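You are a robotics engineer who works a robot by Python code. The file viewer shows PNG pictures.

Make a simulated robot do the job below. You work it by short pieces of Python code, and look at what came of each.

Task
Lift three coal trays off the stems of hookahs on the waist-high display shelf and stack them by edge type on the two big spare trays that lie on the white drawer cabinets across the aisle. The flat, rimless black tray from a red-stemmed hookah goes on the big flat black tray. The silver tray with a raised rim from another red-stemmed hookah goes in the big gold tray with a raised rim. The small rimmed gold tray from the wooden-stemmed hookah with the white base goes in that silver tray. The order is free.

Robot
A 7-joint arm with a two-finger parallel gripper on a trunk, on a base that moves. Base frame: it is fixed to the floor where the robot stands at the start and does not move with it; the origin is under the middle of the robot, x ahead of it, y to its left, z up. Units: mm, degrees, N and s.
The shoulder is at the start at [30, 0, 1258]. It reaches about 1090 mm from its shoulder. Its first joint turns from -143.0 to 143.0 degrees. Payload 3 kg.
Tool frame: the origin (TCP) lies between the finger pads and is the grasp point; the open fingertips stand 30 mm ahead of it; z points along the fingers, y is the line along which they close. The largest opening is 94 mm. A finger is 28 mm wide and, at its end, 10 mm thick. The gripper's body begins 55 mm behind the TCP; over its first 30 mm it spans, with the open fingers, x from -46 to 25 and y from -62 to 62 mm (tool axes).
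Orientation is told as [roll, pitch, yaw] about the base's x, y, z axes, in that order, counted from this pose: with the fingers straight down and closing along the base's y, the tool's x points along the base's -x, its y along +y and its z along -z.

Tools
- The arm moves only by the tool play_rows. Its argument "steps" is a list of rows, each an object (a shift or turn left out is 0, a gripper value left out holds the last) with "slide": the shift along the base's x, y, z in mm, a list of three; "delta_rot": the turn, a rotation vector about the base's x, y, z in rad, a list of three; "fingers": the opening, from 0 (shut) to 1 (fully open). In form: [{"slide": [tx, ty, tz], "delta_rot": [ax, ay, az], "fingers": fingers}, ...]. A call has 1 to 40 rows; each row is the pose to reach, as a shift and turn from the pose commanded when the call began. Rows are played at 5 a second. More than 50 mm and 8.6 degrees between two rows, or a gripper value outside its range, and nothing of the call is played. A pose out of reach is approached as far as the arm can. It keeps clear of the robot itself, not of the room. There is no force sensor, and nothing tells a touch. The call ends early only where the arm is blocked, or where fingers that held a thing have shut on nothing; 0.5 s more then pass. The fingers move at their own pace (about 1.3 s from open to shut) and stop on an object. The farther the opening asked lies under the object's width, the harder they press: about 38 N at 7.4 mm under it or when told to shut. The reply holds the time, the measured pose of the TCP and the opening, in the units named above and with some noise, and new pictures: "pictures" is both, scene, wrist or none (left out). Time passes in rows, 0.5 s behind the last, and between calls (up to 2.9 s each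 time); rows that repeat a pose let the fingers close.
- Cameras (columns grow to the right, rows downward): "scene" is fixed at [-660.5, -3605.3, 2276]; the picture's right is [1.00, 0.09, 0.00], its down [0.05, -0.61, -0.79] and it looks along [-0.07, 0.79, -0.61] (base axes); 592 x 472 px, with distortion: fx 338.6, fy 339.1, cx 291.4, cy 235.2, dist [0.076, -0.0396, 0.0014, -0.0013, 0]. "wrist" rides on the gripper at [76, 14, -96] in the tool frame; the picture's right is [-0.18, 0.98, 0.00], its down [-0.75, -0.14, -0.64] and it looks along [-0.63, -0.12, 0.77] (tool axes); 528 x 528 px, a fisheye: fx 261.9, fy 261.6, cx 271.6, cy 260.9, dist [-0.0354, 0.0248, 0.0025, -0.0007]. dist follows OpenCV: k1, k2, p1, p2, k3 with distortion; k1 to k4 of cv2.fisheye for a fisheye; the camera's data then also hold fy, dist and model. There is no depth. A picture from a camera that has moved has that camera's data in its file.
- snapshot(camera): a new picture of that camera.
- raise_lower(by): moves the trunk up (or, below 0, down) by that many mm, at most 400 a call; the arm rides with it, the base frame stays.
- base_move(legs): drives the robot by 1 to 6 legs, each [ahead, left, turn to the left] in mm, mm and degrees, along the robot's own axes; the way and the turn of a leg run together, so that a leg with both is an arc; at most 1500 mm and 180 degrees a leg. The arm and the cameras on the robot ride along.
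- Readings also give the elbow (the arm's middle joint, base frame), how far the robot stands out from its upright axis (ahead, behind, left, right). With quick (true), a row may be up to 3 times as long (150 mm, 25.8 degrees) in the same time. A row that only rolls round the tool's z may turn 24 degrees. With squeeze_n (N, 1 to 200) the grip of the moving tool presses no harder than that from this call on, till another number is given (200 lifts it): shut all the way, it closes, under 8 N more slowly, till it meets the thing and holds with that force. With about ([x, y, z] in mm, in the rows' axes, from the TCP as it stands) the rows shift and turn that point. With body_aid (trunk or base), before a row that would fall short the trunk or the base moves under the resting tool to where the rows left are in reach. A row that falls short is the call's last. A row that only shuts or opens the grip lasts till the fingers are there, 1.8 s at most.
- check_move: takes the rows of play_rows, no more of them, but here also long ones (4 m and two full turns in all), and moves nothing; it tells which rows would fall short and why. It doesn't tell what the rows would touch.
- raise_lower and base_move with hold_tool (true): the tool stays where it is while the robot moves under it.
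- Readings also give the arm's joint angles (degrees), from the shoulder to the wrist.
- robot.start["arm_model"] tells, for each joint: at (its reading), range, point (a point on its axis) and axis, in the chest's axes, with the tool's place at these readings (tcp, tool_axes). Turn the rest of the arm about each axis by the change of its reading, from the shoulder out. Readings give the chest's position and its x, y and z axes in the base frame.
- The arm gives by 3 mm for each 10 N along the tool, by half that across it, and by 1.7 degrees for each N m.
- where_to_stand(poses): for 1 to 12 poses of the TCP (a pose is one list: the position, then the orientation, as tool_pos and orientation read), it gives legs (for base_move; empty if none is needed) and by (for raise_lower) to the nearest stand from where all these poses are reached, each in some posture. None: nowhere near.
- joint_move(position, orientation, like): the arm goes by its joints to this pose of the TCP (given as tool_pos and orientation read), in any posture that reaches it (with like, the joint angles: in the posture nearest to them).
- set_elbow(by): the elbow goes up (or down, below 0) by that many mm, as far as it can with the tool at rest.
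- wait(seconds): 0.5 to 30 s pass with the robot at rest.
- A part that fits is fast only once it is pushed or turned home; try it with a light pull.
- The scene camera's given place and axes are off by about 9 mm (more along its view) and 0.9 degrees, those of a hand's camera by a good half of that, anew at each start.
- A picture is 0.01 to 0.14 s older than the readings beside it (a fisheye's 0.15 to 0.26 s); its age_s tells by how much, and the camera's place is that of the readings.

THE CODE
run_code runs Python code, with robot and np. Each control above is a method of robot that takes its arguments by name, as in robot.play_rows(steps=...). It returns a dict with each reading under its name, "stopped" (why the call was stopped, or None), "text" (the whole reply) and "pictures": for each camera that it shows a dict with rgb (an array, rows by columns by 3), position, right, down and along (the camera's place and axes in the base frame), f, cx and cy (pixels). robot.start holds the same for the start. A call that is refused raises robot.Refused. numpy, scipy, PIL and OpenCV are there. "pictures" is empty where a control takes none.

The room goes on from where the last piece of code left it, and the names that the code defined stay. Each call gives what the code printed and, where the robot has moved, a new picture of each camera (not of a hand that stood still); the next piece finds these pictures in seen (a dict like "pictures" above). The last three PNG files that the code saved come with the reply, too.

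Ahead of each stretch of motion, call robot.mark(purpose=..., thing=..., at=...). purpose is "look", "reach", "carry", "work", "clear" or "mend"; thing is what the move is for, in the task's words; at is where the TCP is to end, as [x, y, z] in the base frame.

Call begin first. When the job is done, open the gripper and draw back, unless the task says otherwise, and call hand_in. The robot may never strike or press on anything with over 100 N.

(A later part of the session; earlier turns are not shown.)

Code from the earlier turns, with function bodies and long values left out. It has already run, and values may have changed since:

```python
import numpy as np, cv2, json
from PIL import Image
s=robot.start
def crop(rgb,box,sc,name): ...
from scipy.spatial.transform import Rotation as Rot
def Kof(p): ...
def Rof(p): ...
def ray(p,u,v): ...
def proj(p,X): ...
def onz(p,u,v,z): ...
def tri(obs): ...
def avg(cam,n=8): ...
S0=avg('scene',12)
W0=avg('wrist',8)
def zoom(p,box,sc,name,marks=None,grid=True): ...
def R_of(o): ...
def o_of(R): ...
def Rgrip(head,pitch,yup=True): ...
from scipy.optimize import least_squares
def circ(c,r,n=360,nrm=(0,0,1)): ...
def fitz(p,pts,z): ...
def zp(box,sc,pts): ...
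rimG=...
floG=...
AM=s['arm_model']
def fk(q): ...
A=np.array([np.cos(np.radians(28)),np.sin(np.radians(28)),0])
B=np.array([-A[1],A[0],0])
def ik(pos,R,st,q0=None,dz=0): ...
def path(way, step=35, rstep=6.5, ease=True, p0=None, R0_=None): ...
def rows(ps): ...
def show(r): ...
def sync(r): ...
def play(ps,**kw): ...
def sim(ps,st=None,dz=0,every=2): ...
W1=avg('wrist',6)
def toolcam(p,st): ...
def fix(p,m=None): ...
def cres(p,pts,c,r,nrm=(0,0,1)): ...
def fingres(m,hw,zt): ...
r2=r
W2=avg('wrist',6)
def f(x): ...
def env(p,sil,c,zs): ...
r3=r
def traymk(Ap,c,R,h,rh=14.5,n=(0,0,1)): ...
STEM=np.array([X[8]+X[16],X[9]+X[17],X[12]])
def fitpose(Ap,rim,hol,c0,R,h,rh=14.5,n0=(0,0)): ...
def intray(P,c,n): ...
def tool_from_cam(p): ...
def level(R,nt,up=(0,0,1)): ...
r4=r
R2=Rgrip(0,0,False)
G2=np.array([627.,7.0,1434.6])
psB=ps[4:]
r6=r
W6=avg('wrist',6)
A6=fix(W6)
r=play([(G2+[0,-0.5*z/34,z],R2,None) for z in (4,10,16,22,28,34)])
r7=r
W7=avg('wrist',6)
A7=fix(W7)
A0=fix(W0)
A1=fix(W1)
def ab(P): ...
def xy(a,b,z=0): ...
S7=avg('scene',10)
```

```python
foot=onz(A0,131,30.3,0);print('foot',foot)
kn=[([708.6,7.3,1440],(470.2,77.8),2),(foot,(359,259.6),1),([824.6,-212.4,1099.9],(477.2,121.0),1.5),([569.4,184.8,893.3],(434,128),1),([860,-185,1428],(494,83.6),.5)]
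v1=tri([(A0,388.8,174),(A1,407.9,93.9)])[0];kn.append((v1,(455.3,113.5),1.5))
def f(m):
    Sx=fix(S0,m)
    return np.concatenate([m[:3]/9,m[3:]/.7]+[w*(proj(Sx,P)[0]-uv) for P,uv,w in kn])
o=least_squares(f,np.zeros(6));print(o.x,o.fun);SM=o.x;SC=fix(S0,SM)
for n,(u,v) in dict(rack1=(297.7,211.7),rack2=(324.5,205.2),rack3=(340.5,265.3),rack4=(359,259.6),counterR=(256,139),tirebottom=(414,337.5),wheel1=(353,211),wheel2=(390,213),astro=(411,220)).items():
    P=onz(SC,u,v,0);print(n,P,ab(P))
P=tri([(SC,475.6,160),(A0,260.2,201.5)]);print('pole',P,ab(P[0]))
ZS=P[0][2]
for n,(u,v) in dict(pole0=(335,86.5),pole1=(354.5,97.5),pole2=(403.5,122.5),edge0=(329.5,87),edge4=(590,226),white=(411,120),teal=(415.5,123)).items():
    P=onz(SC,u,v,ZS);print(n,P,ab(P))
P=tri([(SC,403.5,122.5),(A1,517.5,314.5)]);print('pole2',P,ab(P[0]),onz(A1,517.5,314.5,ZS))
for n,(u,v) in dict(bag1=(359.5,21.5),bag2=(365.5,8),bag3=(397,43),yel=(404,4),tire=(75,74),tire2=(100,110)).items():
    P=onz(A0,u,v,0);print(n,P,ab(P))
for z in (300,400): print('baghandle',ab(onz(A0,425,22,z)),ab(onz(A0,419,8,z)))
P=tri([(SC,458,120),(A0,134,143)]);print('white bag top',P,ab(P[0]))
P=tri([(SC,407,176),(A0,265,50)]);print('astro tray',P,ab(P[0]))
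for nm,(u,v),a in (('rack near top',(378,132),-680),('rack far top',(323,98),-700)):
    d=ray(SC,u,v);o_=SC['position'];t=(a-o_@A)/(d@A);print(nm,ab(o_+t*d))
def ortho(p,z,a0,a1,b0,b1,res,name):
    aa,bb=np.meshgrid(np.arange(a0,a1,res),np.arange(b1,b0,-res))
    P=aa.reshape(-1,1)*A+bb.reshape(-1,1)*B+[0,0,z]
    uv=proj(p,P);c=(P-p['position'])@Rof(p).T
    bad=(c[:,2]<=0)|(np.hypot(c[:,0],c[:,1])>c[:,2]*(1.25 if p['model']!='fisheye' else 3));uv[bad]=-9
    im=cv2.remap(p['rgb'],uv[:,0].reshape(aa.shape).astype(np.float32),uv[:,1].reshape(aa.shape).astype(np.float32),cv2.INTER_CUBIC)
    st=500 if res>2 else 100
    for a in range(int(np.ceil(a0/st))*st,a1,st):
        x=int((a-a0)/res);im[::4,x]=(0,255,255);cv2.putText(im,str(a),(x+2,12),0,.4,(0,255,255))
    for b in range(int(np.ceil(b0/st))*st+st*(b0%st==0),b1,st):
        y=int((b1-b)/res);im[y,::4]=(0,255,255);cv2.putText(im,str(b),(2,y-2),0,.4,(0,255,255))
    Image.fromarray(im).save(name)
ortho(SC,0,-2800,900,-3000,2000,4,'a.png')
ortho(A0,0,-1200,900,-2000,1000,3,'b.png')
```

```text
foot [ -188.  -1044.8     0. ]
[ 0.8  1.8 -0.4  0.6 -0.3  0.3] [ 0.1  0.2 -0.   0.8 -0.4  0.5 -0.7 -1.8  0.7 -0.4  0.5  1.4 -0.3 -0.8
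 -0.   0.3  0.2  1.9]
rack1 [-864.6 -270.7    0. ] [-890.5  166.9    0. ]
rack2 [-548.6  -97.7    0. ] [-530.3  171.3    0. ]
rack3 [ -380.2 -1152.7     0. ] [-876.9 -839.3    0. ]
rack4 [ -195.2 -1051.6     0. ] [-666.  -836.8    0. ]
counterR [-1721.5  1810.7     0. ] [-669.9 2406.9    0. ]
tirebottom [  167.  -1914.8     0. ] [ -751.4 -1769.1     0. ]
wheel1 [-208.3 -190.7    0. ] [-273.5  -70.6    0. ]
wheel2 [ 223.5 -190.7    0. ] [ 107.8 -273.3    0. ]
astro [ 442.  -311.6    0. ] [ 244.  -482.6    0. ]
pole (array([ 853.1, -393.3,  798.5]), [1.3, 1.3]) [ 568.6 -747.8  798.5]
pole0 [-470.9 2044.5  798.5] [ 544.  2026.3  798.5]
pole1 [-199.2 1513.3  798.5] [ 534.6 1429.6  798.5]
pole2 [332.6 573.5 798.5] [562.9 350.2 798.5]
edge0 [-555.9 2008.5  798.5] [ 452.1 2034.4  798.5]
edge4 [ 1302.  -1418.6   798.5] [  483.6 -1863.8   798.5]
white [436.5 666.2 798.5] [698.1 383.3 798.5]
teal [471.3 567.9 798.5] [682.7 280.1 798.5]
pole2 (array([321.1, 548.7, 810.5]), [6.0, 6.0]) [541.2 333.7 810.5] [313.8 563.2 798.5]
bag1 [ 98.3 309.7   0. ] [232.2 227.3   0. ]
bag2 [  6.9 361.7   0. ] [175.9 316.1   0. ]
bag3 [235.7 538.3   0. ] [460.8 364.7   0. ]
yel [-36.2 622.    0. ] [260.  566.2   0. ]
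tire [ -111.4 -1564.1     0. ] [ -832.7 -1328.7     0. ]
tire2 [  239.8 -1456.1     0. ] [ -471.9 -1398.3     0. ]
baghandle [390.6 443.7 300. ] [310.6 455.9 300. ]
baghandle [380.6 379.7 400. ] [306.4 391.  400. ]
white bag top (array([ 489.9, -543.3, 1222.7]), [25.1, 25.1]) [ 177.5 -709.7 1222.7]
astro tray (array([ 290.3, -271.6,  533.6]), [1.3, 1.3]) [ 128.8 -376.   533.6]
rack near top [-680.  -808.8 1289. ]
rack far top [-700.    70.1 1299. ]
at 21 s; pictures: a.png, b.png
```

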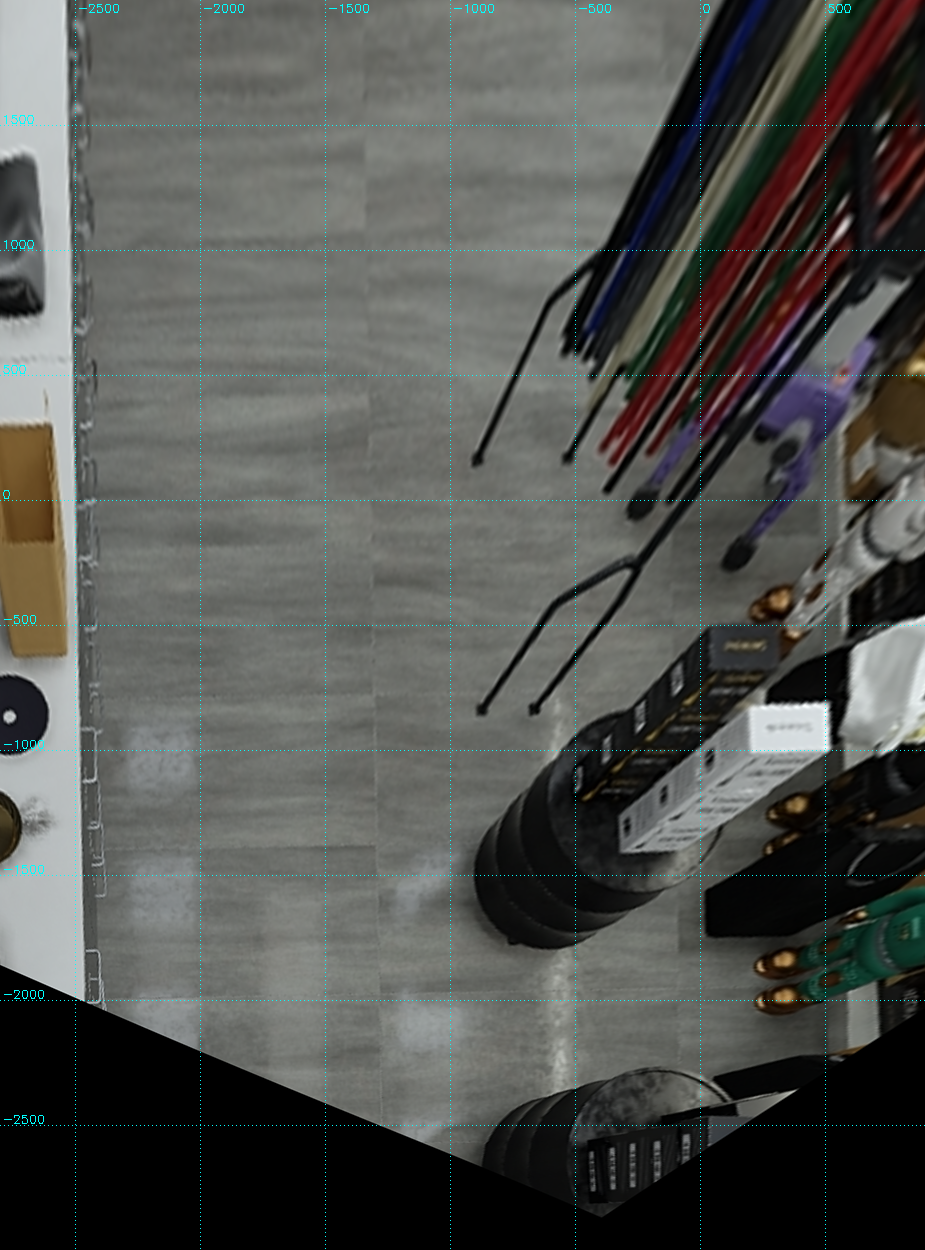

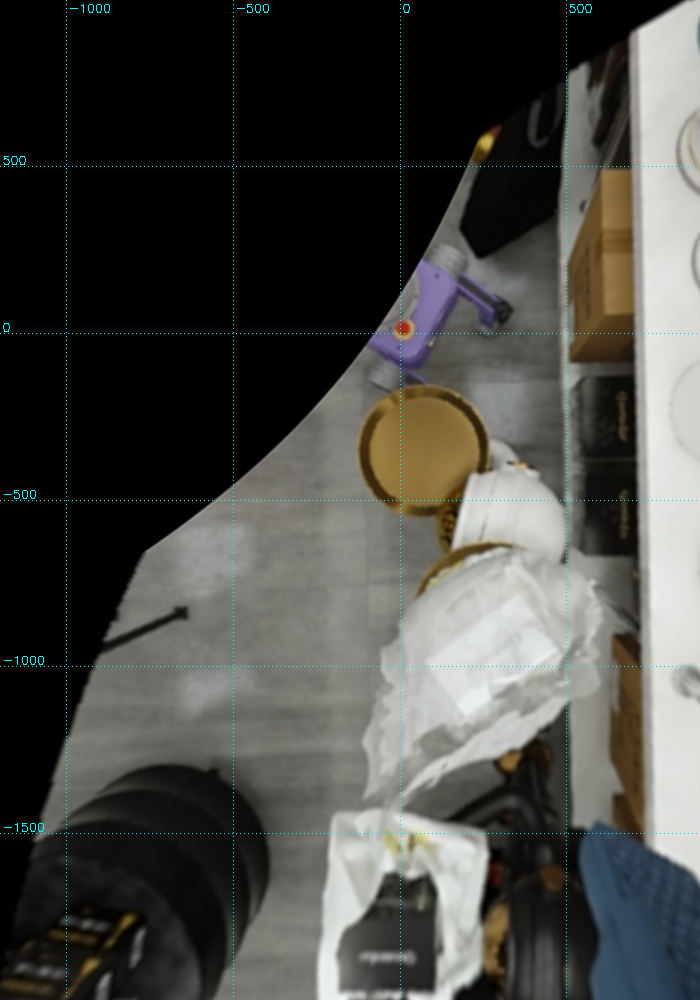

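```python
robot.mark(purpose='carry',thing='silver tray with a raised rim',at=[470,6,1525])
ps=[(G2+[0,-.5,z],R2,None) for z in (44,58,72,84)]+[(G2+[-x,-.5,z],R2,None) for x,z in ((8,92),(30,95),(62,95),(97,94),(130,92),(150,91),(157,90))]
r=play(ps);r8=r
W8=avg('wrist',6)
def se2log(p,q):
    th=np.radians(q[2]-p[2]);h=np.radians(p[2]);d=np.array([[np.cos(h),np.sin(h)],[-np.sin(h),np.cos(h)]])@(np.array(q[:2])-p[:2])
    if abs(th)>1e-6:
        V=np.array([[np.sin(th),-(1-np.cos(th))],[1-np.cos(th),np.sin(th)]])/th;d=np.linalg.solve(V,d)
    return [float(d[0]),float(d[1]),float(q[2]-p[2])]
def se2exp(p,l,t=1):
    th=np.radians(l[2]*t);d=np.array(l[:2])*t;h=np.radians(p[2])
    if abs(th)>1e-6:d=np.array([[np.sin(th),-(1-np.cos(th))],[1-np.cos(th),np.sin(th)]])/th@d
    return np.r_[np.array(p[:2])+np.array([[np.cos(h),-np.sin(h)],[np.sin(h),np.cos(h)]])@d,p[2]+l[2]*t]
def seg(p,q,n=12): return [np.array(p)+(np.array(q)-np.array(p))*t for t in np.linspace(0,1,n)]
OB={'rackfoot':[(-510,171),(-530,191),(-515,186),(-890,187),(-910,167)]+seg((-890,180),(-530,180)),
    'hoses':seg((-560,130),(-540,-840))+seg((-900,170),(-900,-840)),
    'bag':seg((232,227),(176,316),4)+seg((232,227),(461,365))+seg((176,316),(405,454)),
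    'unknown':seg((60,550),(60,1500)),'shelf':seg((485,-1500),(470,1500),60),'astro':seg((230,-430),(230,-650))+seg((230,-430),(450,-430)),
    'tire':[(-620+300*np.cos(t),-1560+300*np.sin(t)) for t in np.linspace(0,6.28,24)],'cab':seg((-2370,-2500),(-2420,1500),80)}
OBP={k:np.array([xy(*p)[:2] for p in v]) for k,v in OB.items()}
def clr(p):
    h=np.radians(p[2]);M=np.array([[np.cos(h),np.sin(h)],[-np.sin(h),np.cos(h)]]);out={}
    for k,P in OBP.items():
        d=np.abs((P-p[:2])@M.T)-[275,215];out[k]=(np.linalg.norm(np.maximum(d,0),axis=1)+np.minimum(d.max(1),0)).min()
    return out
def WP(a,b,h): return np.r_[xy(a,b)[:2],h]
def route(p0,wps,verbose=True):
    legs=[];p=np.array(p0,float)
    for q in wps:
        l=se2log(p,q);legs.append(l);cs=[clr(se2exp(p,l,t)) for t in np.linspace(0,1,25)]
        if verbose: print(np.round(l),{k:int(min(c[k] for c in cs)) for k in OBP if min(c[k] for c in cs)<250})
        p=np.array(q,float)
    return legs
legs=route(r['robot x, y, heading'],[WP(-165,130,-48),WP(-290,500,-55),WP(-720,640,-85),WP(-1400,380,-95),WP(-1720,-800,-105),WP(-1830,-1830,-151.3)])
```

```text
{'stopped': None, 'time_s': 23.3, 'tool_pos': [468.9, 8.2, 1524.7], 'orientation': [-90.1, -0.2, 90.1], 'width': 16.5, 'joint angles': [-2.0, -9.4, -0.2, 33.4, 6.3, -5.1, -95.6], 'elbow': [11.6, 2.9, 1579.4], 'robot x, y, heading': [2.0, -0.7, -0.1], 'trunk travel left (down, up)': [-130.0, 260.0], 'stands out': [499.0, 294.0, 271.0, 265.0]}
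err [-1.1  1.7  0.1] [ 0.2 -0.1  0.1]
[-212.  -52.  -48.] {'rackfoot': 67, 'hoses': 123, 'bag': 95, 'unknown': 130, 'shelf': 133, 'astro': 139}
[-387.  -56.   -7.] {'rackfoot': 47, 'hoses': 108, 'bag': 160, 'unknown': 108}
[ -80. -450.  -30.] {'rackfoot': 22, 'hoses': 89, 'bag': 225, 'unknown': 138}
[ 550. -479.  -10.] {'rackfoot': 9, 'hoses': 16}
[1128.  475.  -10.] {'rackfoot': 215, 'hoses': 224}
[531. 922. -46.] {}
at 23 s; pictures: scene, wrist
```

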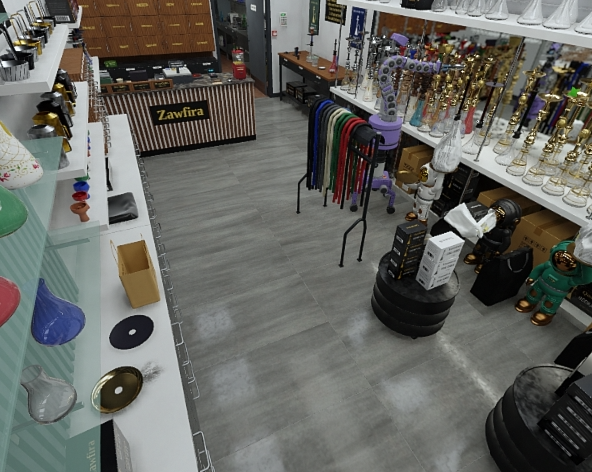

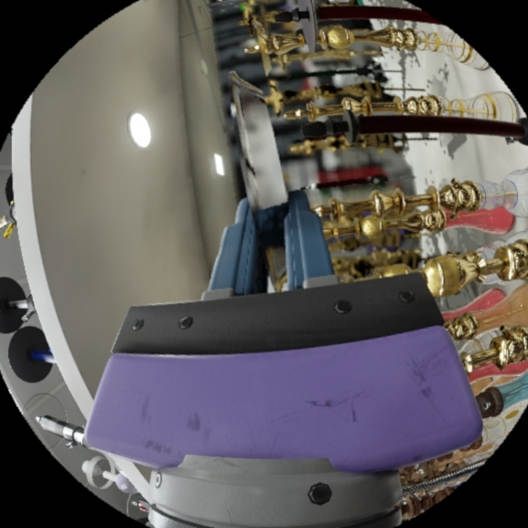

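```python
from scipy.optimize import minimize
def optroute(p0,init,pend,want=125):
    def res(x):
        w=[np.array(p0,float)]+list(x.reshape(-1,3))+[np.array(pend,float)];out=[]
        for p,q in zip(w[:-1],w[1:]):
            l=se2log(p,q);L=np.hypot(l[0],l[1]);out+=[np.sqrt(L+1)*.6,l[2]*.08,max(0,L-1450)]
            for t in np.linspace(0,1,9)[1:]:
                out+=[max(0,want-v)*.5 for v in clr(se2exp(p,l,t)).values()]
        return np.array(out)
    o=least_squares(res,np.ravel(init),x_scale=np.tile([1,1,.2],len(init)),max_nfev=60)
    return list(o.x.reshape(-1,3))+[np.array(pend,float)]
wps=optroute(r8['robot x, y, heading'],[WP(-165,130,-48),WP(-260,600,-60),WP(-1250,650,-95),WP(-1650,-600,-110)],WP(-1830,-1830,-151.3))
for w in wps:print(ab(w))
legs=route(r8['robot x, y, heading'],wps)
for z in (750,800,850,900,950):
    print(z,[ab(onz(SC,u,v,z))[:2] for u,v in [(132,331.5),(118.3,390),(152,232),(194,440),(100,300),(100,420)]])
for u,v in [(108,228),(87,172),(50,85),(62,137),(100,222)]:
    print([ab(onz(SC,u,v,z))[:2] for z in (1200,1400,1600,1800,2000)])
```

```text
[-43.3 -48.7 -39.3]
[-388.9  689.9  -34.6]
[-1074.8   658.4   -83.6]
[-1677.5  -560.2   -93.7]
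[-1830.  -1830.   -151.3]
[  5. -66. -39.] {'rackfoot': 169, 'hoses': 197, 'bag': 95, 'unknown': 248, 'shelf': 131, 'astro': 139}
[-816.   -0.    5.] {'rackfoot': 121, 'hoses': 185, 'bag': 127, 'unknown': 120, 'shelf': 217, 'astro': 182}
[  -4. -708.  -49.] {'rackfoot': 122, 'hoses': 139, 'unknown': 131}
[1361.    8.  -10.] {'rackfoot': 120, 'hoses': 128}
[ 791. 1075.  -58.] {}
750 [array([-2602., -1528.]), array([-2671. , -1835.6]), array([-2429.7,  -676.5]), array([-2396.2, -2177.8]), array([-2756. , -1229.1]), array([-2742.1, -1943.2])]
800 [array([-2591.3, -1572.2]), array([-2658. , -1869.7]), array([-2424.6,  -748.6]), array([-2392.3, -2200.7]), array([-2740.2, -1283.1]), array([-2726.8, -1973.8])]
850 [array([-2580.6, -1616.4]), array([-2645.1, -1903.8]), array([-2419.6,  -820.6]), array([-2388.3, -2223.6]), array([-2724.4, -1337. ]), array([-2711.5, -2004.3])]
900 [array([-2569.9, -1660.5]), array([-2632.1, -1937.9]), array([-2414.5,  -892.7]), array([-2384.4, -2246.4]), array([-2708.7, -1391. ]), array([-2696.2, -2034.9])]
950 [array([-2559.2, -1704.7]), array([-2619.1, -1971.9]), array([-2409.5,  -964.8]), array([-2380.4, -2269.3]), array([-2692.9, -1445. ]), array([-2680.9, -2065.4])]
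[array([-2584.1, -1206.4]), array([-2526.7, -1516.9]), array([-2469.3, -1827.3]), array([-2411.9, -2137.7]), array([-2354.5, -2448.2])]
[array([-2700.1,  -509.9]), array([-2621.1,  -949.9]), array([-2542.1, -1390. ]), array([-2463.1, -1830. ]), array([-2384.2, -2270.1])]
[array([-3114.3,  1762.3]), array([-2958.3,   899.5]), array([-2802.2,    36.6]), array([-2646.1,  -826.2]), array([-2490.1, -1689. ])]
[array([-2888.3,   170.4]), array([-2774.3,  -396.2]), array([-2660.3,  -962.8]), array([-2546.3, -1529.5]), array([-2432.3, -2096.1])]
[array([-2621.2, -1134.7]), array([-2556.9, -1458.5]), array([-2492.6, -1782.3]), array([-2428.3, -2106.1]), array([-2364. , -2429.8])]
at 23 s; pictures: none, as the robot has not moved
```

```python
robot.mark(purpose='carry',thing='silver tray with a raised rim',at=list(xy(-2570,-1900,900)))
r=robot.base_move(legs=legs[:2]);print(r['text']);r9=r
print(wps[1],ab(r['robot x, y, heading']))
W9=avg('wrist',6);S9=avg('scene',6)
def upright(p,name,sc=2):
    im=cv2.resize(np.ascontiguousarray(np.rot90(p['rgb'],-1)),None,fx=sc,fy=sc,interpolation=cv2.INTER_CUBIC);Image.fromarray(im).save(name)
upright(W9,'a.png')
zoom(S9,(280,20,480,230),5,'b.png')
```

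```text
time_s: 29.4
tool_pos: [-274.9, 174.5, 1525.6]
orientation: [-90.0, 0.0, 53.2]
width: 16.5
joint angles: [-2.0, -9.4, -0.2, 33.4, 6.3, -5.2, -95.6]
elbow: [-641.9, 441.3, 1576.7]
trunk travel left (down, up): [-131.0, 259.0]
robot x, y, heading: [-653.9, 447.5, -37.0]
stands out: [497.0, 287.0, 269.0, 262.0]
chest position: [-652.5, 450.5, 1122.5]
chest axes: [[0.7978, -0.6029, 0.0003], [0.6029, 0.7978, -0.0006], [0.0001, 0.0007, 1.0]]
[-667.3  426.6  -34.6] [-367.3  702.1  -37. ]
at 29 s; pictures: scene, wrist, a.png, b.png
```

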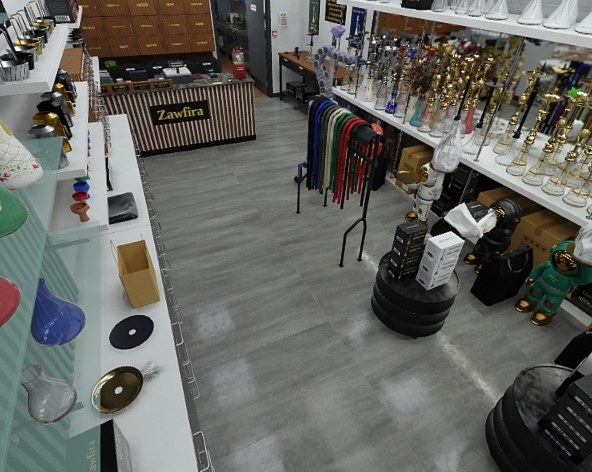

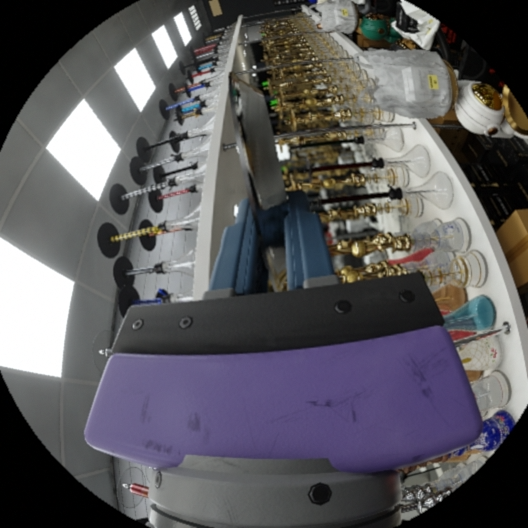

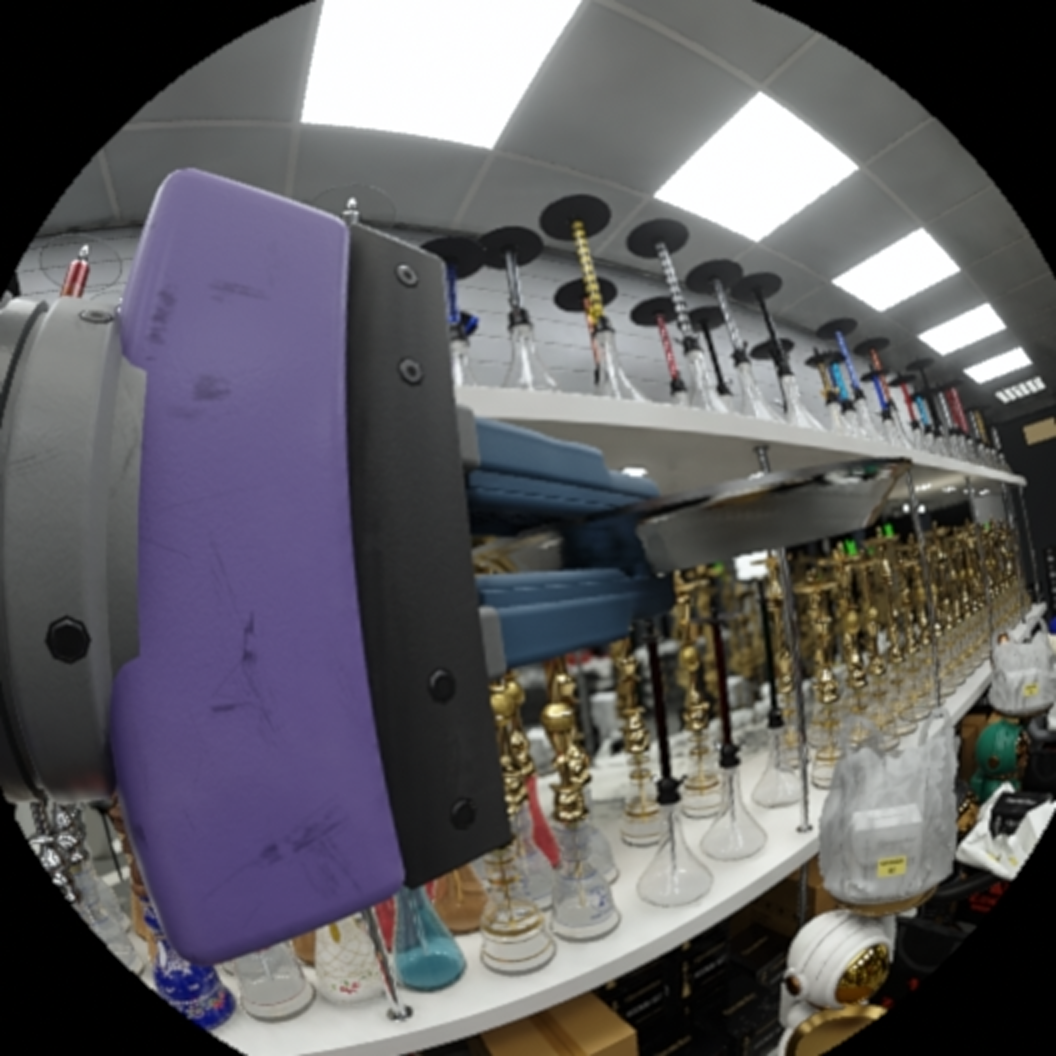

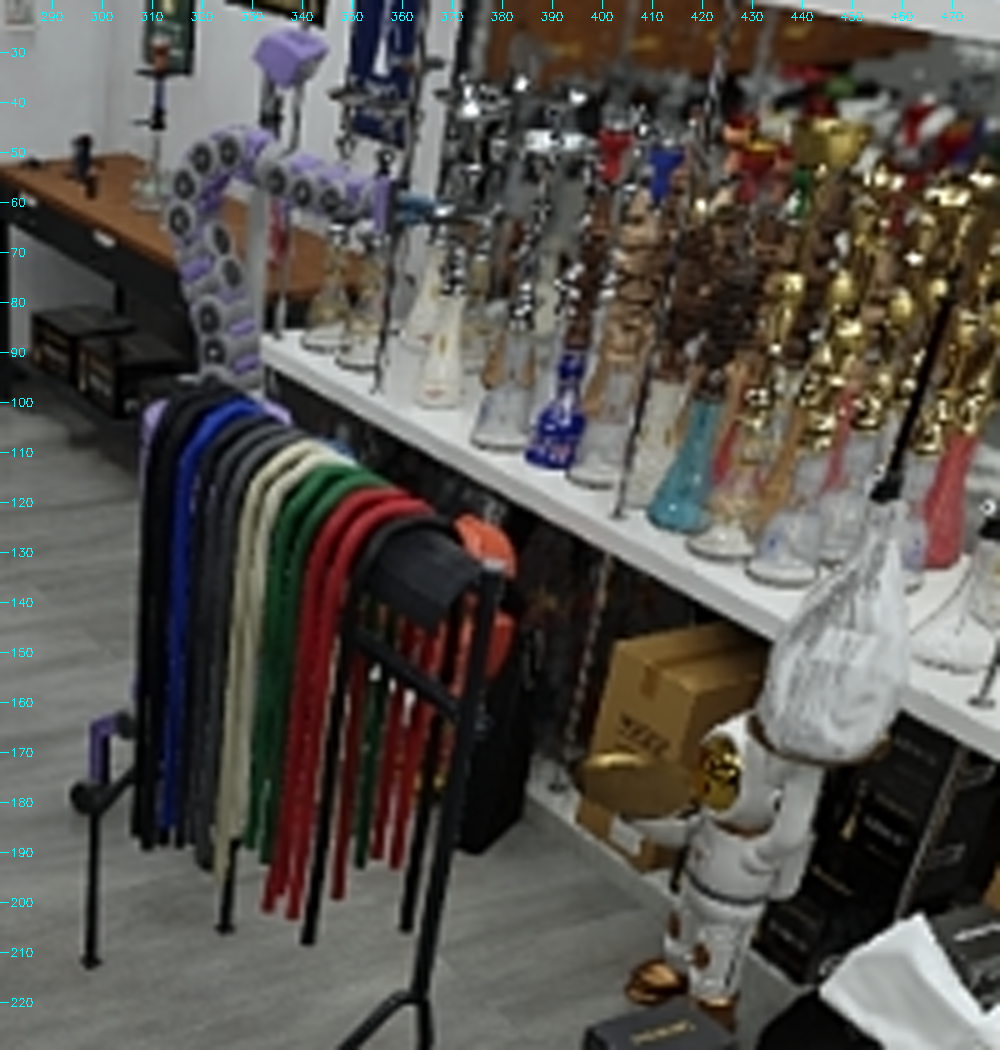

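```python
A9=fix(W9)
print('pole3 check',proj(A9,[853,-393,798.5]),'pole2',ab(onz(A9,507,327.5,798.5)))
zoom(W9,(420,230,528,460),5,'b.png')
wps=[WP(-1130,700,-85),WP(-1700,-560,-95),WP(-1830,-1900,-151.3)]
legs=route(r9['robot x, y, heading'],wps)
r=robot.base_move(legs=legs);print(r['text']);r10=r
print(ab(r['robot x, y, heading']))
W10=avg('wrist',6);S10=avg('scene',6)
upright(W10,'a.png')
zoom(S10,(0,150,330,472),3,'c.png')
```

```text
pole3 check [[413.4 124.5]] pole2 [541.2 351.1 798.5]
[ -12. -785.  -48.] {'rackfoot': 143, 'hoses': 161, 'unknown': 116}
[1382.   88.  -10.] {'rackfoot': 161, 'hoses': 168}
[ 792. 1157.  -56.] {}
time_s: 46.8
tool_pos: [-1250.6, -2754.5, 1523.8]
orientation: [-90.1, 0.0, -64.6]
width: 15.7
joint angles: [-1.7, -9.4, 0.1, 33.4, 6.0, -5.2, -95.8]
elbow: [-840.5, -2552.6, 1577.2]
trunk travel left (down, up): [-131.0, 259.0]
robot x, y, heading: [-830.7, -2544.7, -154.9]
stands out: [499.0, 286.0, 266.0, 264.0]
chest position: [-830.9, -2549.9, 1124.3]
chest axes: [[-0.9041, -0.4274, -0.0006], [0.4274, -0.9041, -0.001], [-0.0001, -0.0012, 1.0]]
cut short: leg 1, 3
[-1928.1 -1856.8  -154.9]
at 47 s; pictures: scene, wrist, b.png, a.png, c.png
```

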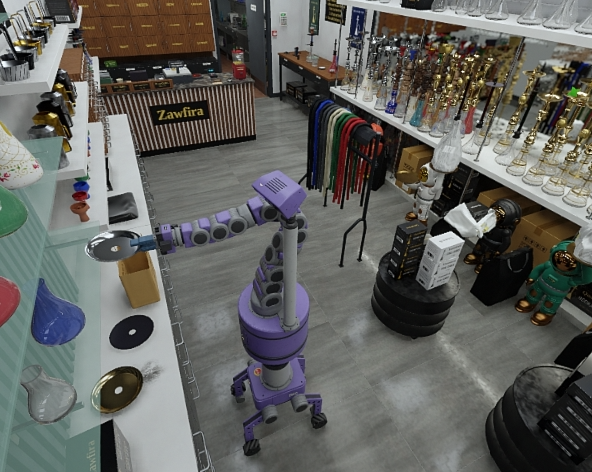

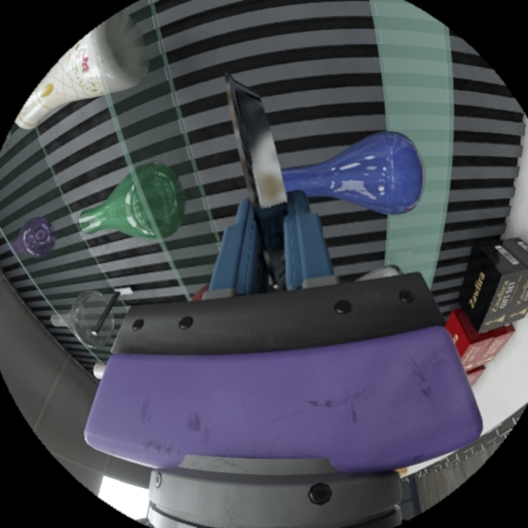

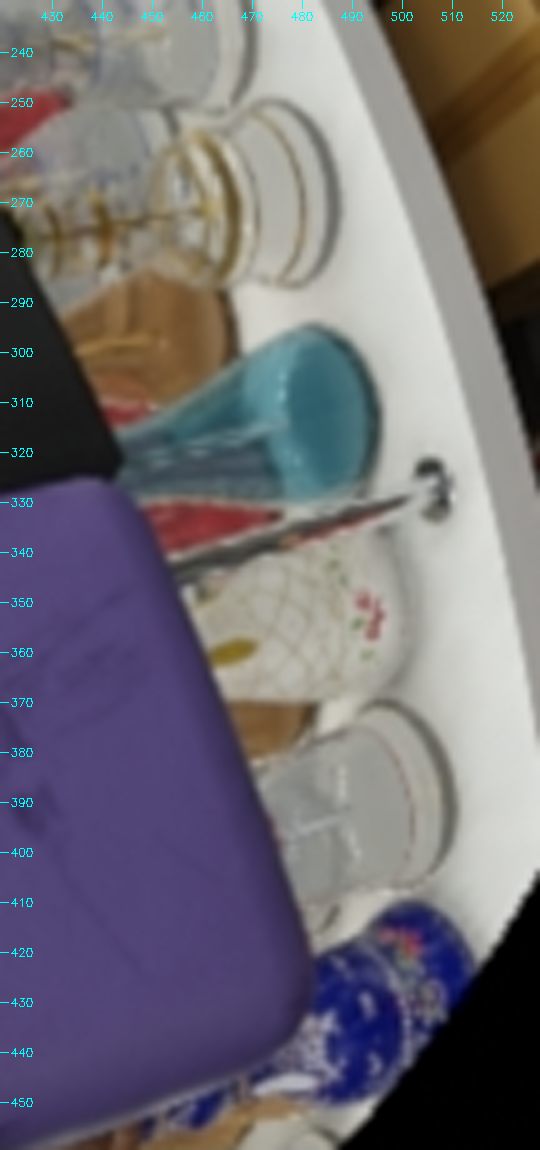

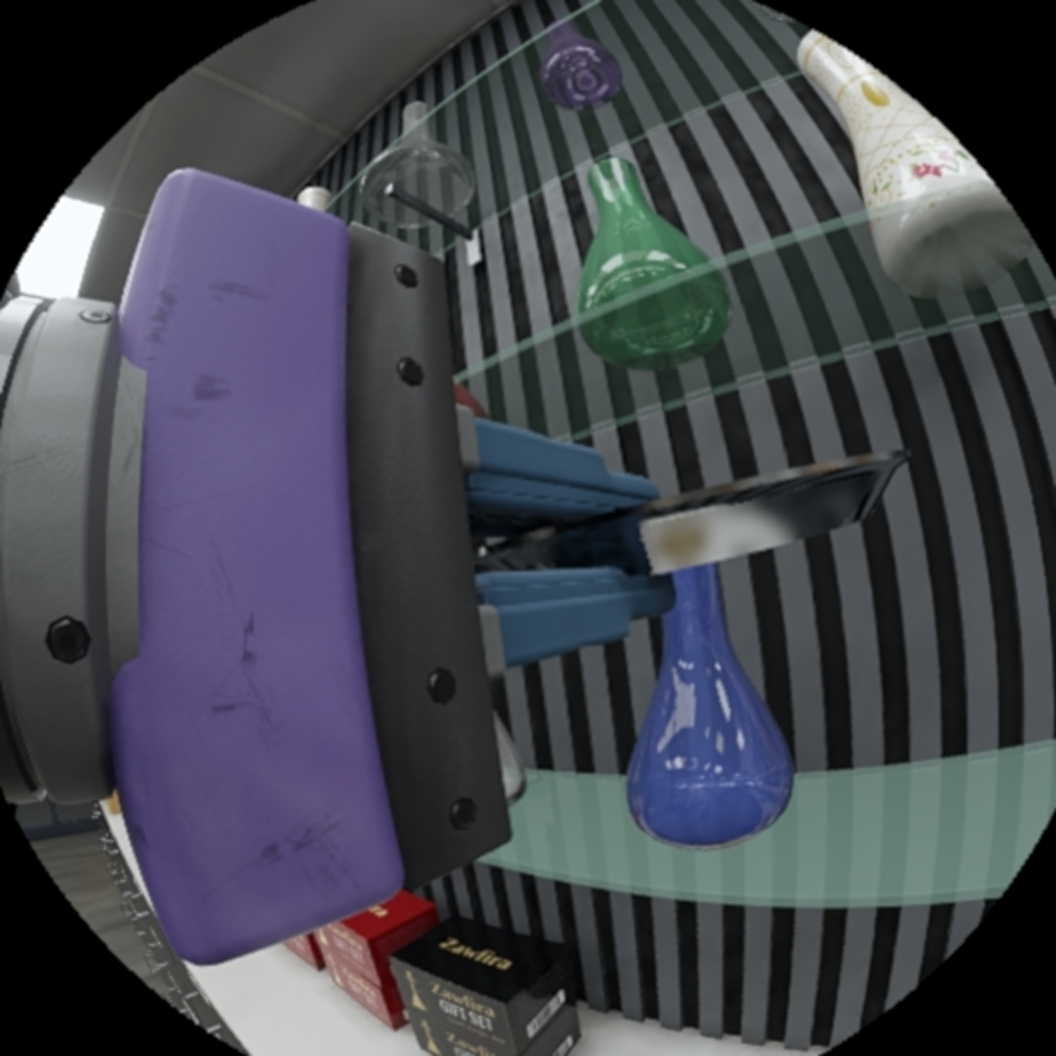

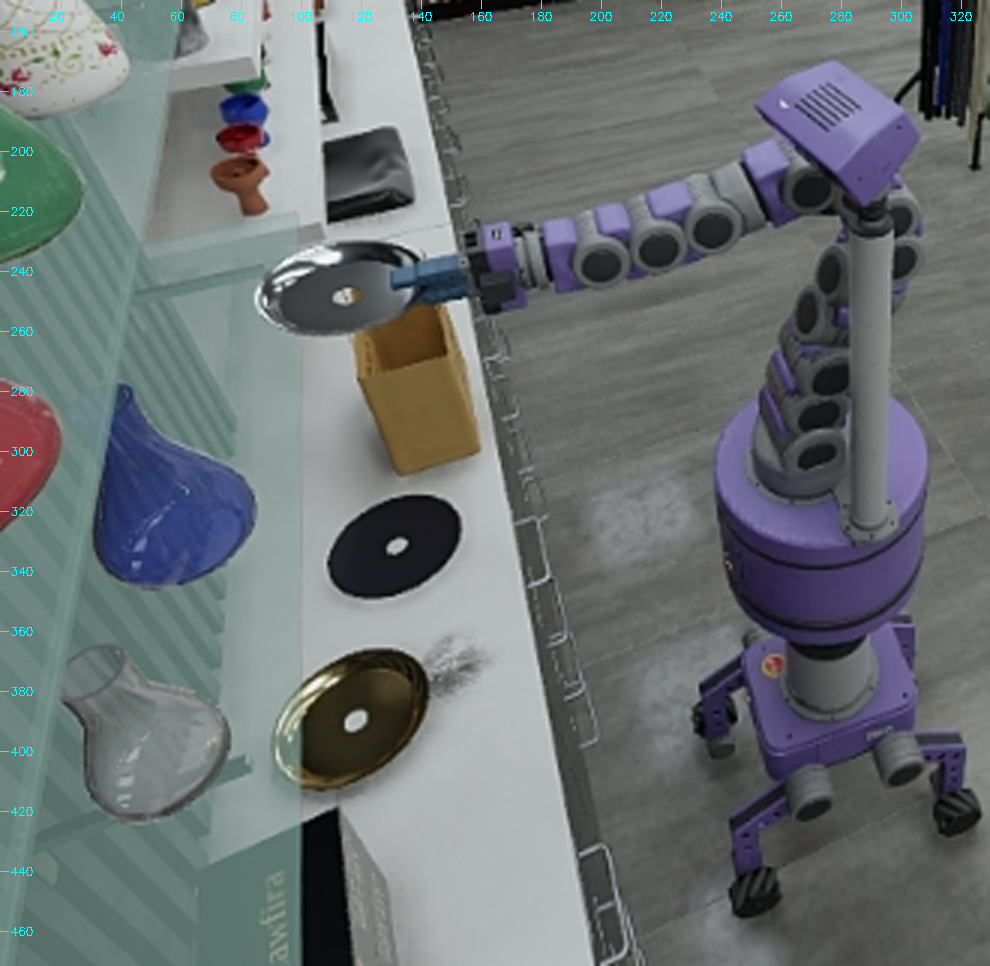

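```python
print({k:v for k,v in r10.items() if k not in('pictures','text')})
d=np.abs(S10['rgb'].astype(int)-S0['rgb'].astype(int)).max(2)
zoom(np.clip(d*4,0,255).astype(np.uint8)[...,None].repeat(3,2),(0,0,592,472),2,'a.png')
pt,Rt=tool_from_cam(W10)
ct=np.array([1,6.,81.3]);nt=np.array([0,-1.,0])
zoom(S10,(75,205,205,285),9,'b.png',traymk(SC,pt+Rt@ct,86.6,14.2,n=Rt@nt)+list(proj(SC,[pt+Rt@[x,-18,30] for x in(-14,14)])))
zoom(W10,(400,100,528,480),3,'c.png')
```

```text
{'stopped': None, 'time_s': 46.8, 'tool_pos': [-1250.6, -2754.5, 1523.8], 'orientation': [-90.1, 0.0, -64.6], 'width': 15.7, 'joint angles': [-1.7, -9.4, 0.1, 33.4, 6.0, -5.2, -95.8], 'elbow': [-840.5, -2552.6, 1577.2], 'trunk travel left (down, up)': [-131.0, 259.0], 'robot x, y, heading': [-830.7, -2544.7, -154.9], 'stands out': [499.0, 286.0, 266.0, 264.0], 'chest position': [-830.9, -2549.9, 1124.3], 'chest axes': [[-0.9041, -0.4274, -0.0006], [0.4274, -0.9041, -0.001], [-0.0001, -0.0012, 1.0]], 'cut short': 'leg 1, 3'}
at 47 s; pictures: a.png, b.png, c.png
```

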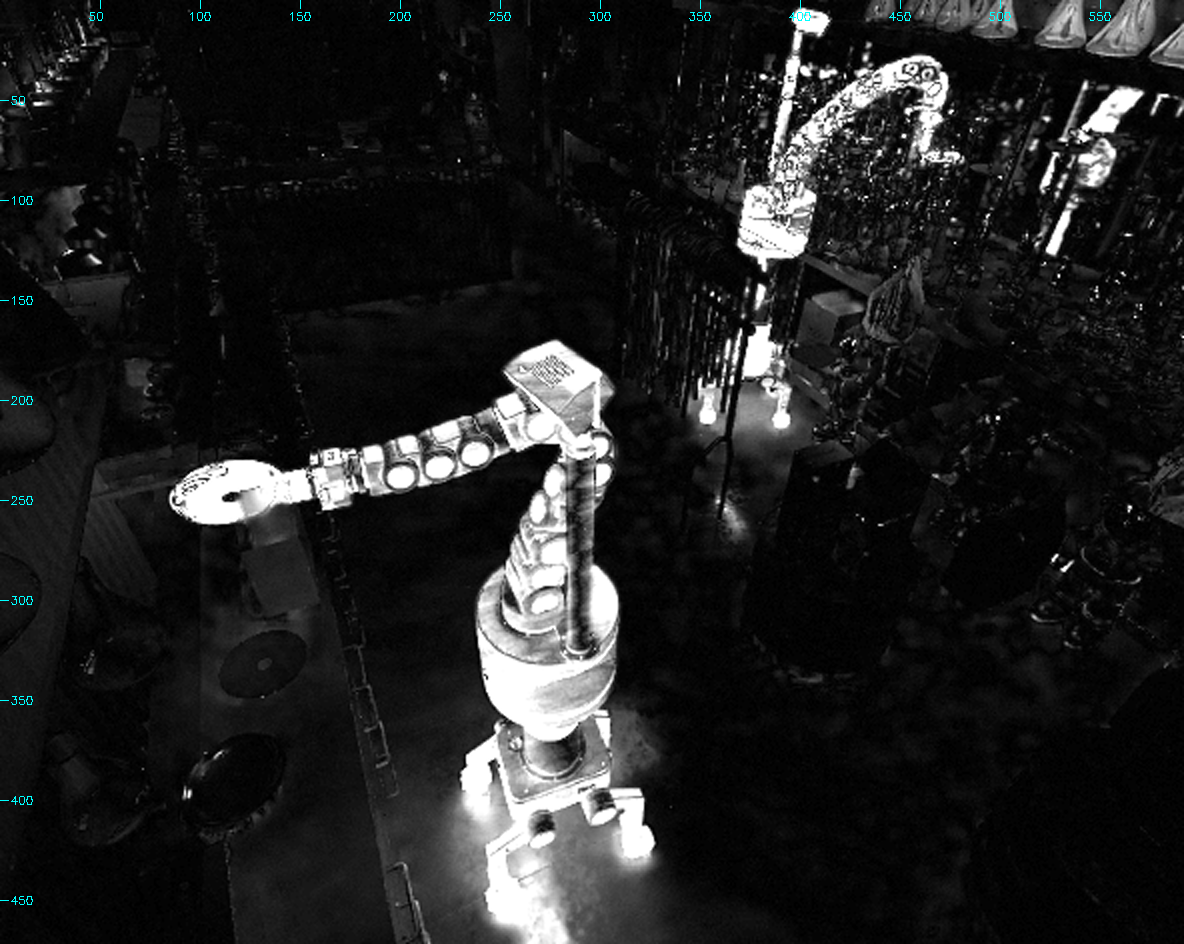

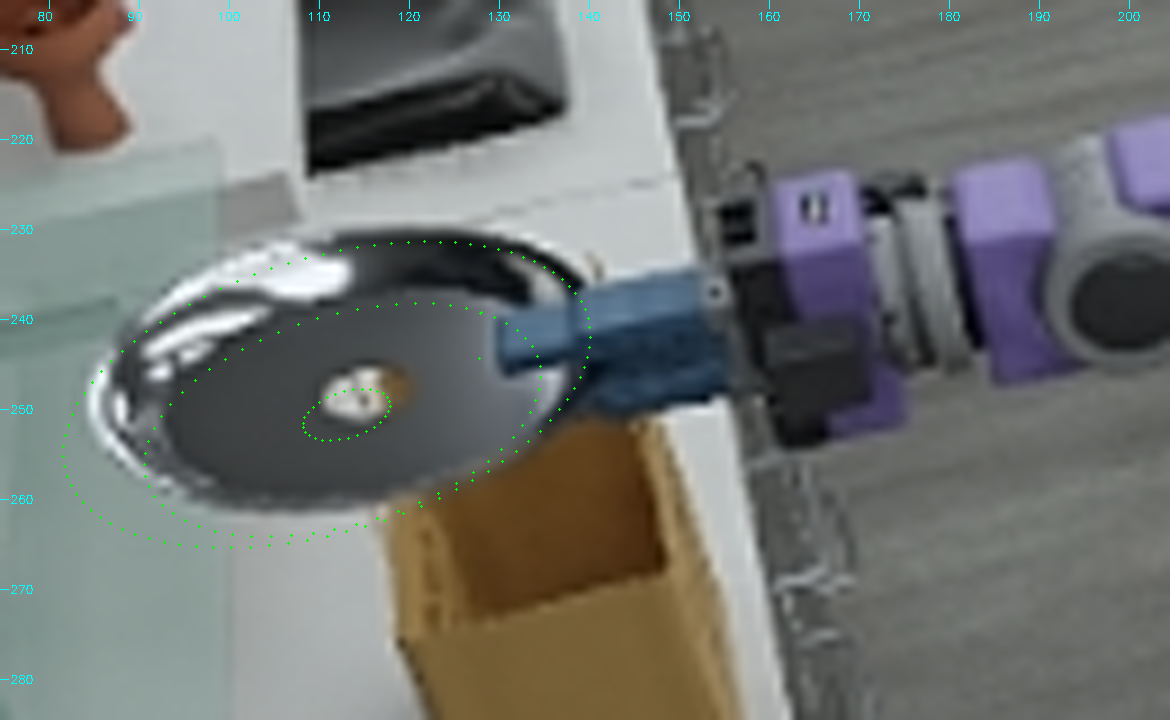

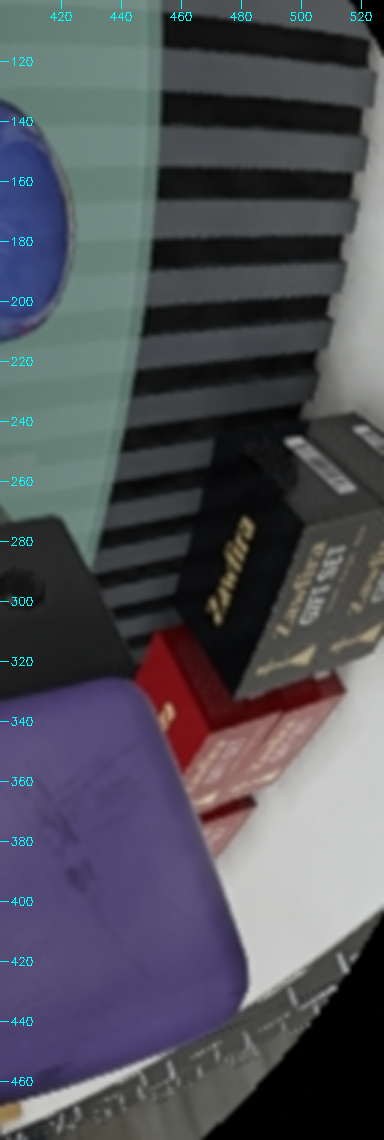

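```python
rimS=zp((75,205),9,[(86,400),(105,345),(170,290),(280,243),(400,227),(500,236),(570,270),(585,395),(540,440),(440,490),(330,512),(230,505),(140,475),(100,440)])
holS=zp((75,205),9,[(323,400),(345,376),(380,368),(408,380),(395,405),(355,419)])
def f(m):
    Sx=fix(S0,m)
    return np.concatenate([m[:3]/9,m[3:]/.7]+[w*(proj(Sx,P)[0]-uv) for P,uv,w in kn]+[cres(Sx,rimS,pt+Rt@(ct+14.2*nt),86.6,Rt@nt),cres(Sx,holS,pt+Rt@ct,14.5,Rt@nt)])
o=least_squares(f,SM);print(o.x,o.fun);SM=o.x;SC=fix(S0,SM)
A10=fix(W10)
P=tri([(SC,112.3,418.5),(A10,499.5,275)]);print('gift corner',ab(P[0]),P[1])
def linefit(obs,x0):
    # horizontal line a=a0+k*(b+1900), height z
    def f(x):
        out=[]
        for p,u,v in obs:
            P=ab(onz(p,u,v,x[1]));out.append(P[0]-x[0]-x[2]*(P[1]+1900))
        return out+[(x[2]+.012)*300]
    o=least_squares(f,x0,x_scale=[1,1,.001]);return o.x*[1,1,57.3],o.fun
print('cab edge',linefit([(SC,152,232),(SC,170,318),(SC,194,440),(A10,526,403),(A10,505,420),(A10,483,436),(A10,430,459)],[-2400,850,-.01]))
print('glass edge',linefit([(SC,99.5,230),(SC,100,300),(SC,100,420),(A10,453,130),(A10,448,220),(A10,433,285)],[-2600,1250,-.01]))
for z in (800,830,860,890):
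    g=fitz(SC,rimG,z+16)[0];h=fitz(SC,floG,z+1.5)[0];print(z,ab(g),ab(h),ab(onz(SC,132,331.5,z)))
```

```text
[-5.   7.4 -8.5  0.6 -0.3  0.5] [-0.6  0.8 -0.9  0.9 -0.5  0.8 -0.4 -1.6  0.5 -1.1  0.4  1.5 -0.2 -0.8
 -0.   0.4  0.2  1.9  0.6  1.7  1.4  0.7 -0.6 -1.4 -1.9  1.1  1.4  0.9
 -0.2 -1.7 -2.3 -1.3  0.1 -0.1 -0.3 -0.3  0.3  0.4]
gift corner [-2616.9 -2154.3  1059.9] [1.1, 1.1]
cab edge (array([-2395.9,   891.7,    -1.1]), array([ -6.3,  -3.9,  -1.7,   6.5,  10.1,  14.9, -19.8,  -2.3]))
glass edge (array([-2591.9,  1284.6,    -1.1]), array([ 0.5, -0.5, -0.3, -5.5,  3.7,  2.1, -2.2]))
800 [-2664.1 -1881.8   102.6] [-2663.9 -1881.9    78.8] [-2596.6 -1585.5   800. ]
830 [-2656.3 -1902.3   100.5] [-2656.2 -1902.2    77.2] [-2590.3 -1611.8   830. ]
860 [-2648.5 -1922.9    98.3] [-2648.4 -1922.6    75.6] [-2584.  -1638.2   860. ]
890 [-2640.7 -1943.5    96.2] [-2640.7 -1942.9    74. ] [-2577.6 -1664.5   890. ]
at 47 s; pictures: none, as the robot has not moved
```

```python
sync(r10)
base=np.array(r10['robot x, y, heading'])
GC=xy(-2643,-1937,880)
hd=np.degrees(np.arctan2(*(GC[:2]-base[:2])[::-1]));print(hd,np.linalg.norm(GC[:2]-base[:2]))
def dirh(h): return np.array([np.cos(np.radians(h)),np.sin(np.radians(h)),0])
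def pol(rr,h,z): return np.r_[base[:2],z]+rr*dirh(h)
way=[(pol(450,-153,1400),Rgrip(-153,26,False)),(pol(455,-151.5,1290),Rgrip(-151.5,30,False)),(pol(520,-149,1170),Rgrip(-149,30,False)),(pol(600,hd,1050),Rgrip(hd,25,False))]
ps=path(way,step=32)
print(len(ps),robot.check_move(steps=rows(path(way+[(pol(640,hd,935),Rgrip(hd,18,False)),(pol(635,hd,925),Rgrip(hd,35,False)),(pol(590,hd,950),Rgrip(hd,35,False))],step=32)))['text'])
for p,R,f_ in ps:
    e=ab(p+R@[0,-8,168]);print(e,round(np.hypot(max(e[0]+2592,0),e[2]-1282)))
```

```text
-145.6025613410485 719.3506161086764
18 would fall short: row 8, 9, 10, 11, 12, 13, 14, 15, 16, 17, 18, 19, 20, 21, 22, 23, 24, 25, 26 (row 8: joint 4 at its end (1 is at the shoulder); short by 22.0 mm and 1.0 degrees; another posture of the arm reaches the last pose; with body_aid the robot looks for a place from which the rows are in reach)
[-2563.1 -1838.4  1507.6] 227
[-2558.2 -1840.2  1466. ] 187
[-2550.6 -1842.4  1417.2] 141
[-2541.  -1844.6  1368.9] 101
[-2532.6 -1847.5  1324.6] 73
[-2532.7 -1852.   1290.3] 60
[-2532.7 -1856.5  1256.1] 65
[-2532.6 -1861.   1221.8] 85
[-2543.4 -1867.1  1192.7] 102
[-2558.1 -1873.9  1165.3] 122
[-2572.7 -1880.7  1138. ] 145
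[-2587.3 -1887.5  1110.6] 171
[-2602.9 -1895.6  1084.9] 197
[-2620.6 -1906.   1062.2] 220
[-2638.1 -1916.4  1039.5] 242
[-2655.6 -1926.9  1016.8] 265
[-2670.4 -1935.8   997.6] 284
[-2679.1 -1941.    986.3] 296
at 47 s; pictures: scene, wrist
```

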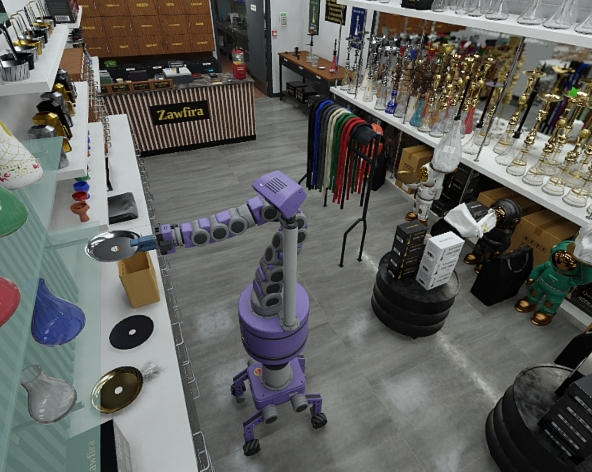

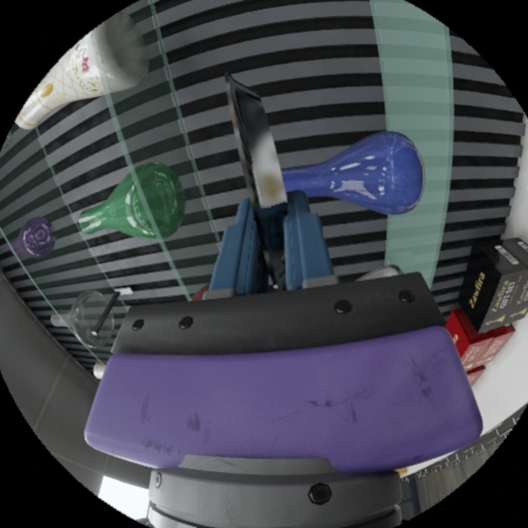

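```python
data=[s,r2,r3,r4,r6,r7,r8,r9,r10]
def fk2(q,L=None,sg=None):
    L=LL if L is None else L;sg=SG if sg is None else sg
    p=np.array([L[0],0.5,-84.1]);R=Rot.from_rotvec([0,0,-np.radians(q[0])]).as_matrix();pts=[p]
    def rot(ax,a):
        c,s_=np.cos(a),np.sin(a)
        return np.array([[1,0,0],[0,c,-s_],[0,s_,c]]) if ax==0 else np.array([[c,0,s_],[0,1,0],[-s_,0,c]]) if ax==1 else np.array([[c,-s_,0],[s_,c,0],[0,0,1]])
    ch=[(L[1],1,1),(L[2],1,1),(L[2],1,1),(L[2],0,2),(L[2],0,2)]+[(L[2],1,3)]*4+[(L[2],2,4),(L[3],1,5),(L[4],1,5),(L[4],1,5),(60,2,6)]
    for l,ax,j in ch:
        p=p+R[:,2]*l;pts.append(p);R=R@rot(ax,np.radians(q[j])*sg[j])
    return np.array(pts),p+R[:,2]*135,R
LL=[27.5,87,68,70,60]
for s3 in (1,-1):
    SG=[1,1,s3,1,1,1,1];P,t,R=fk2(AM['at']);print(s3,P[[3,5,9,10,13,14]],t,R.round(2).tolist())
```

```text
1 [[  55.9  -29.1  131.8]
 [ 116.9  -79.   242.2]
 [ 298.  -159.8  425.4]
 [ 350.4 -189.4  457.1]
 [ 488.6 -267.5  431.4]
 [ 488.7 -267.6  371.4]] [ 488.9 -267.6  236.4] [[-1.0, -0.0, 0.0], [-0.0, 1.0, -0.0], [-0.0, -0.0, -1.0]]
-1 [[  55.9  -29.1  131.8]
 [ 102.9  -92.3  242.2]
 [ 175.6 -276.9  425.4]
 [ 202.9 -330.5  457.1]
 [ 315.4 -444.6  443. ]
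 [ 337.7 -429.6  389.3]] [ 387.8 -395.8  268.6] [[-0.89, 0.26, 0.37], [0.37, 0.9, 0.25], [-0.27, 0.36, -0.89]]
at 47 s; pictures: none, as the robot has not moved
```

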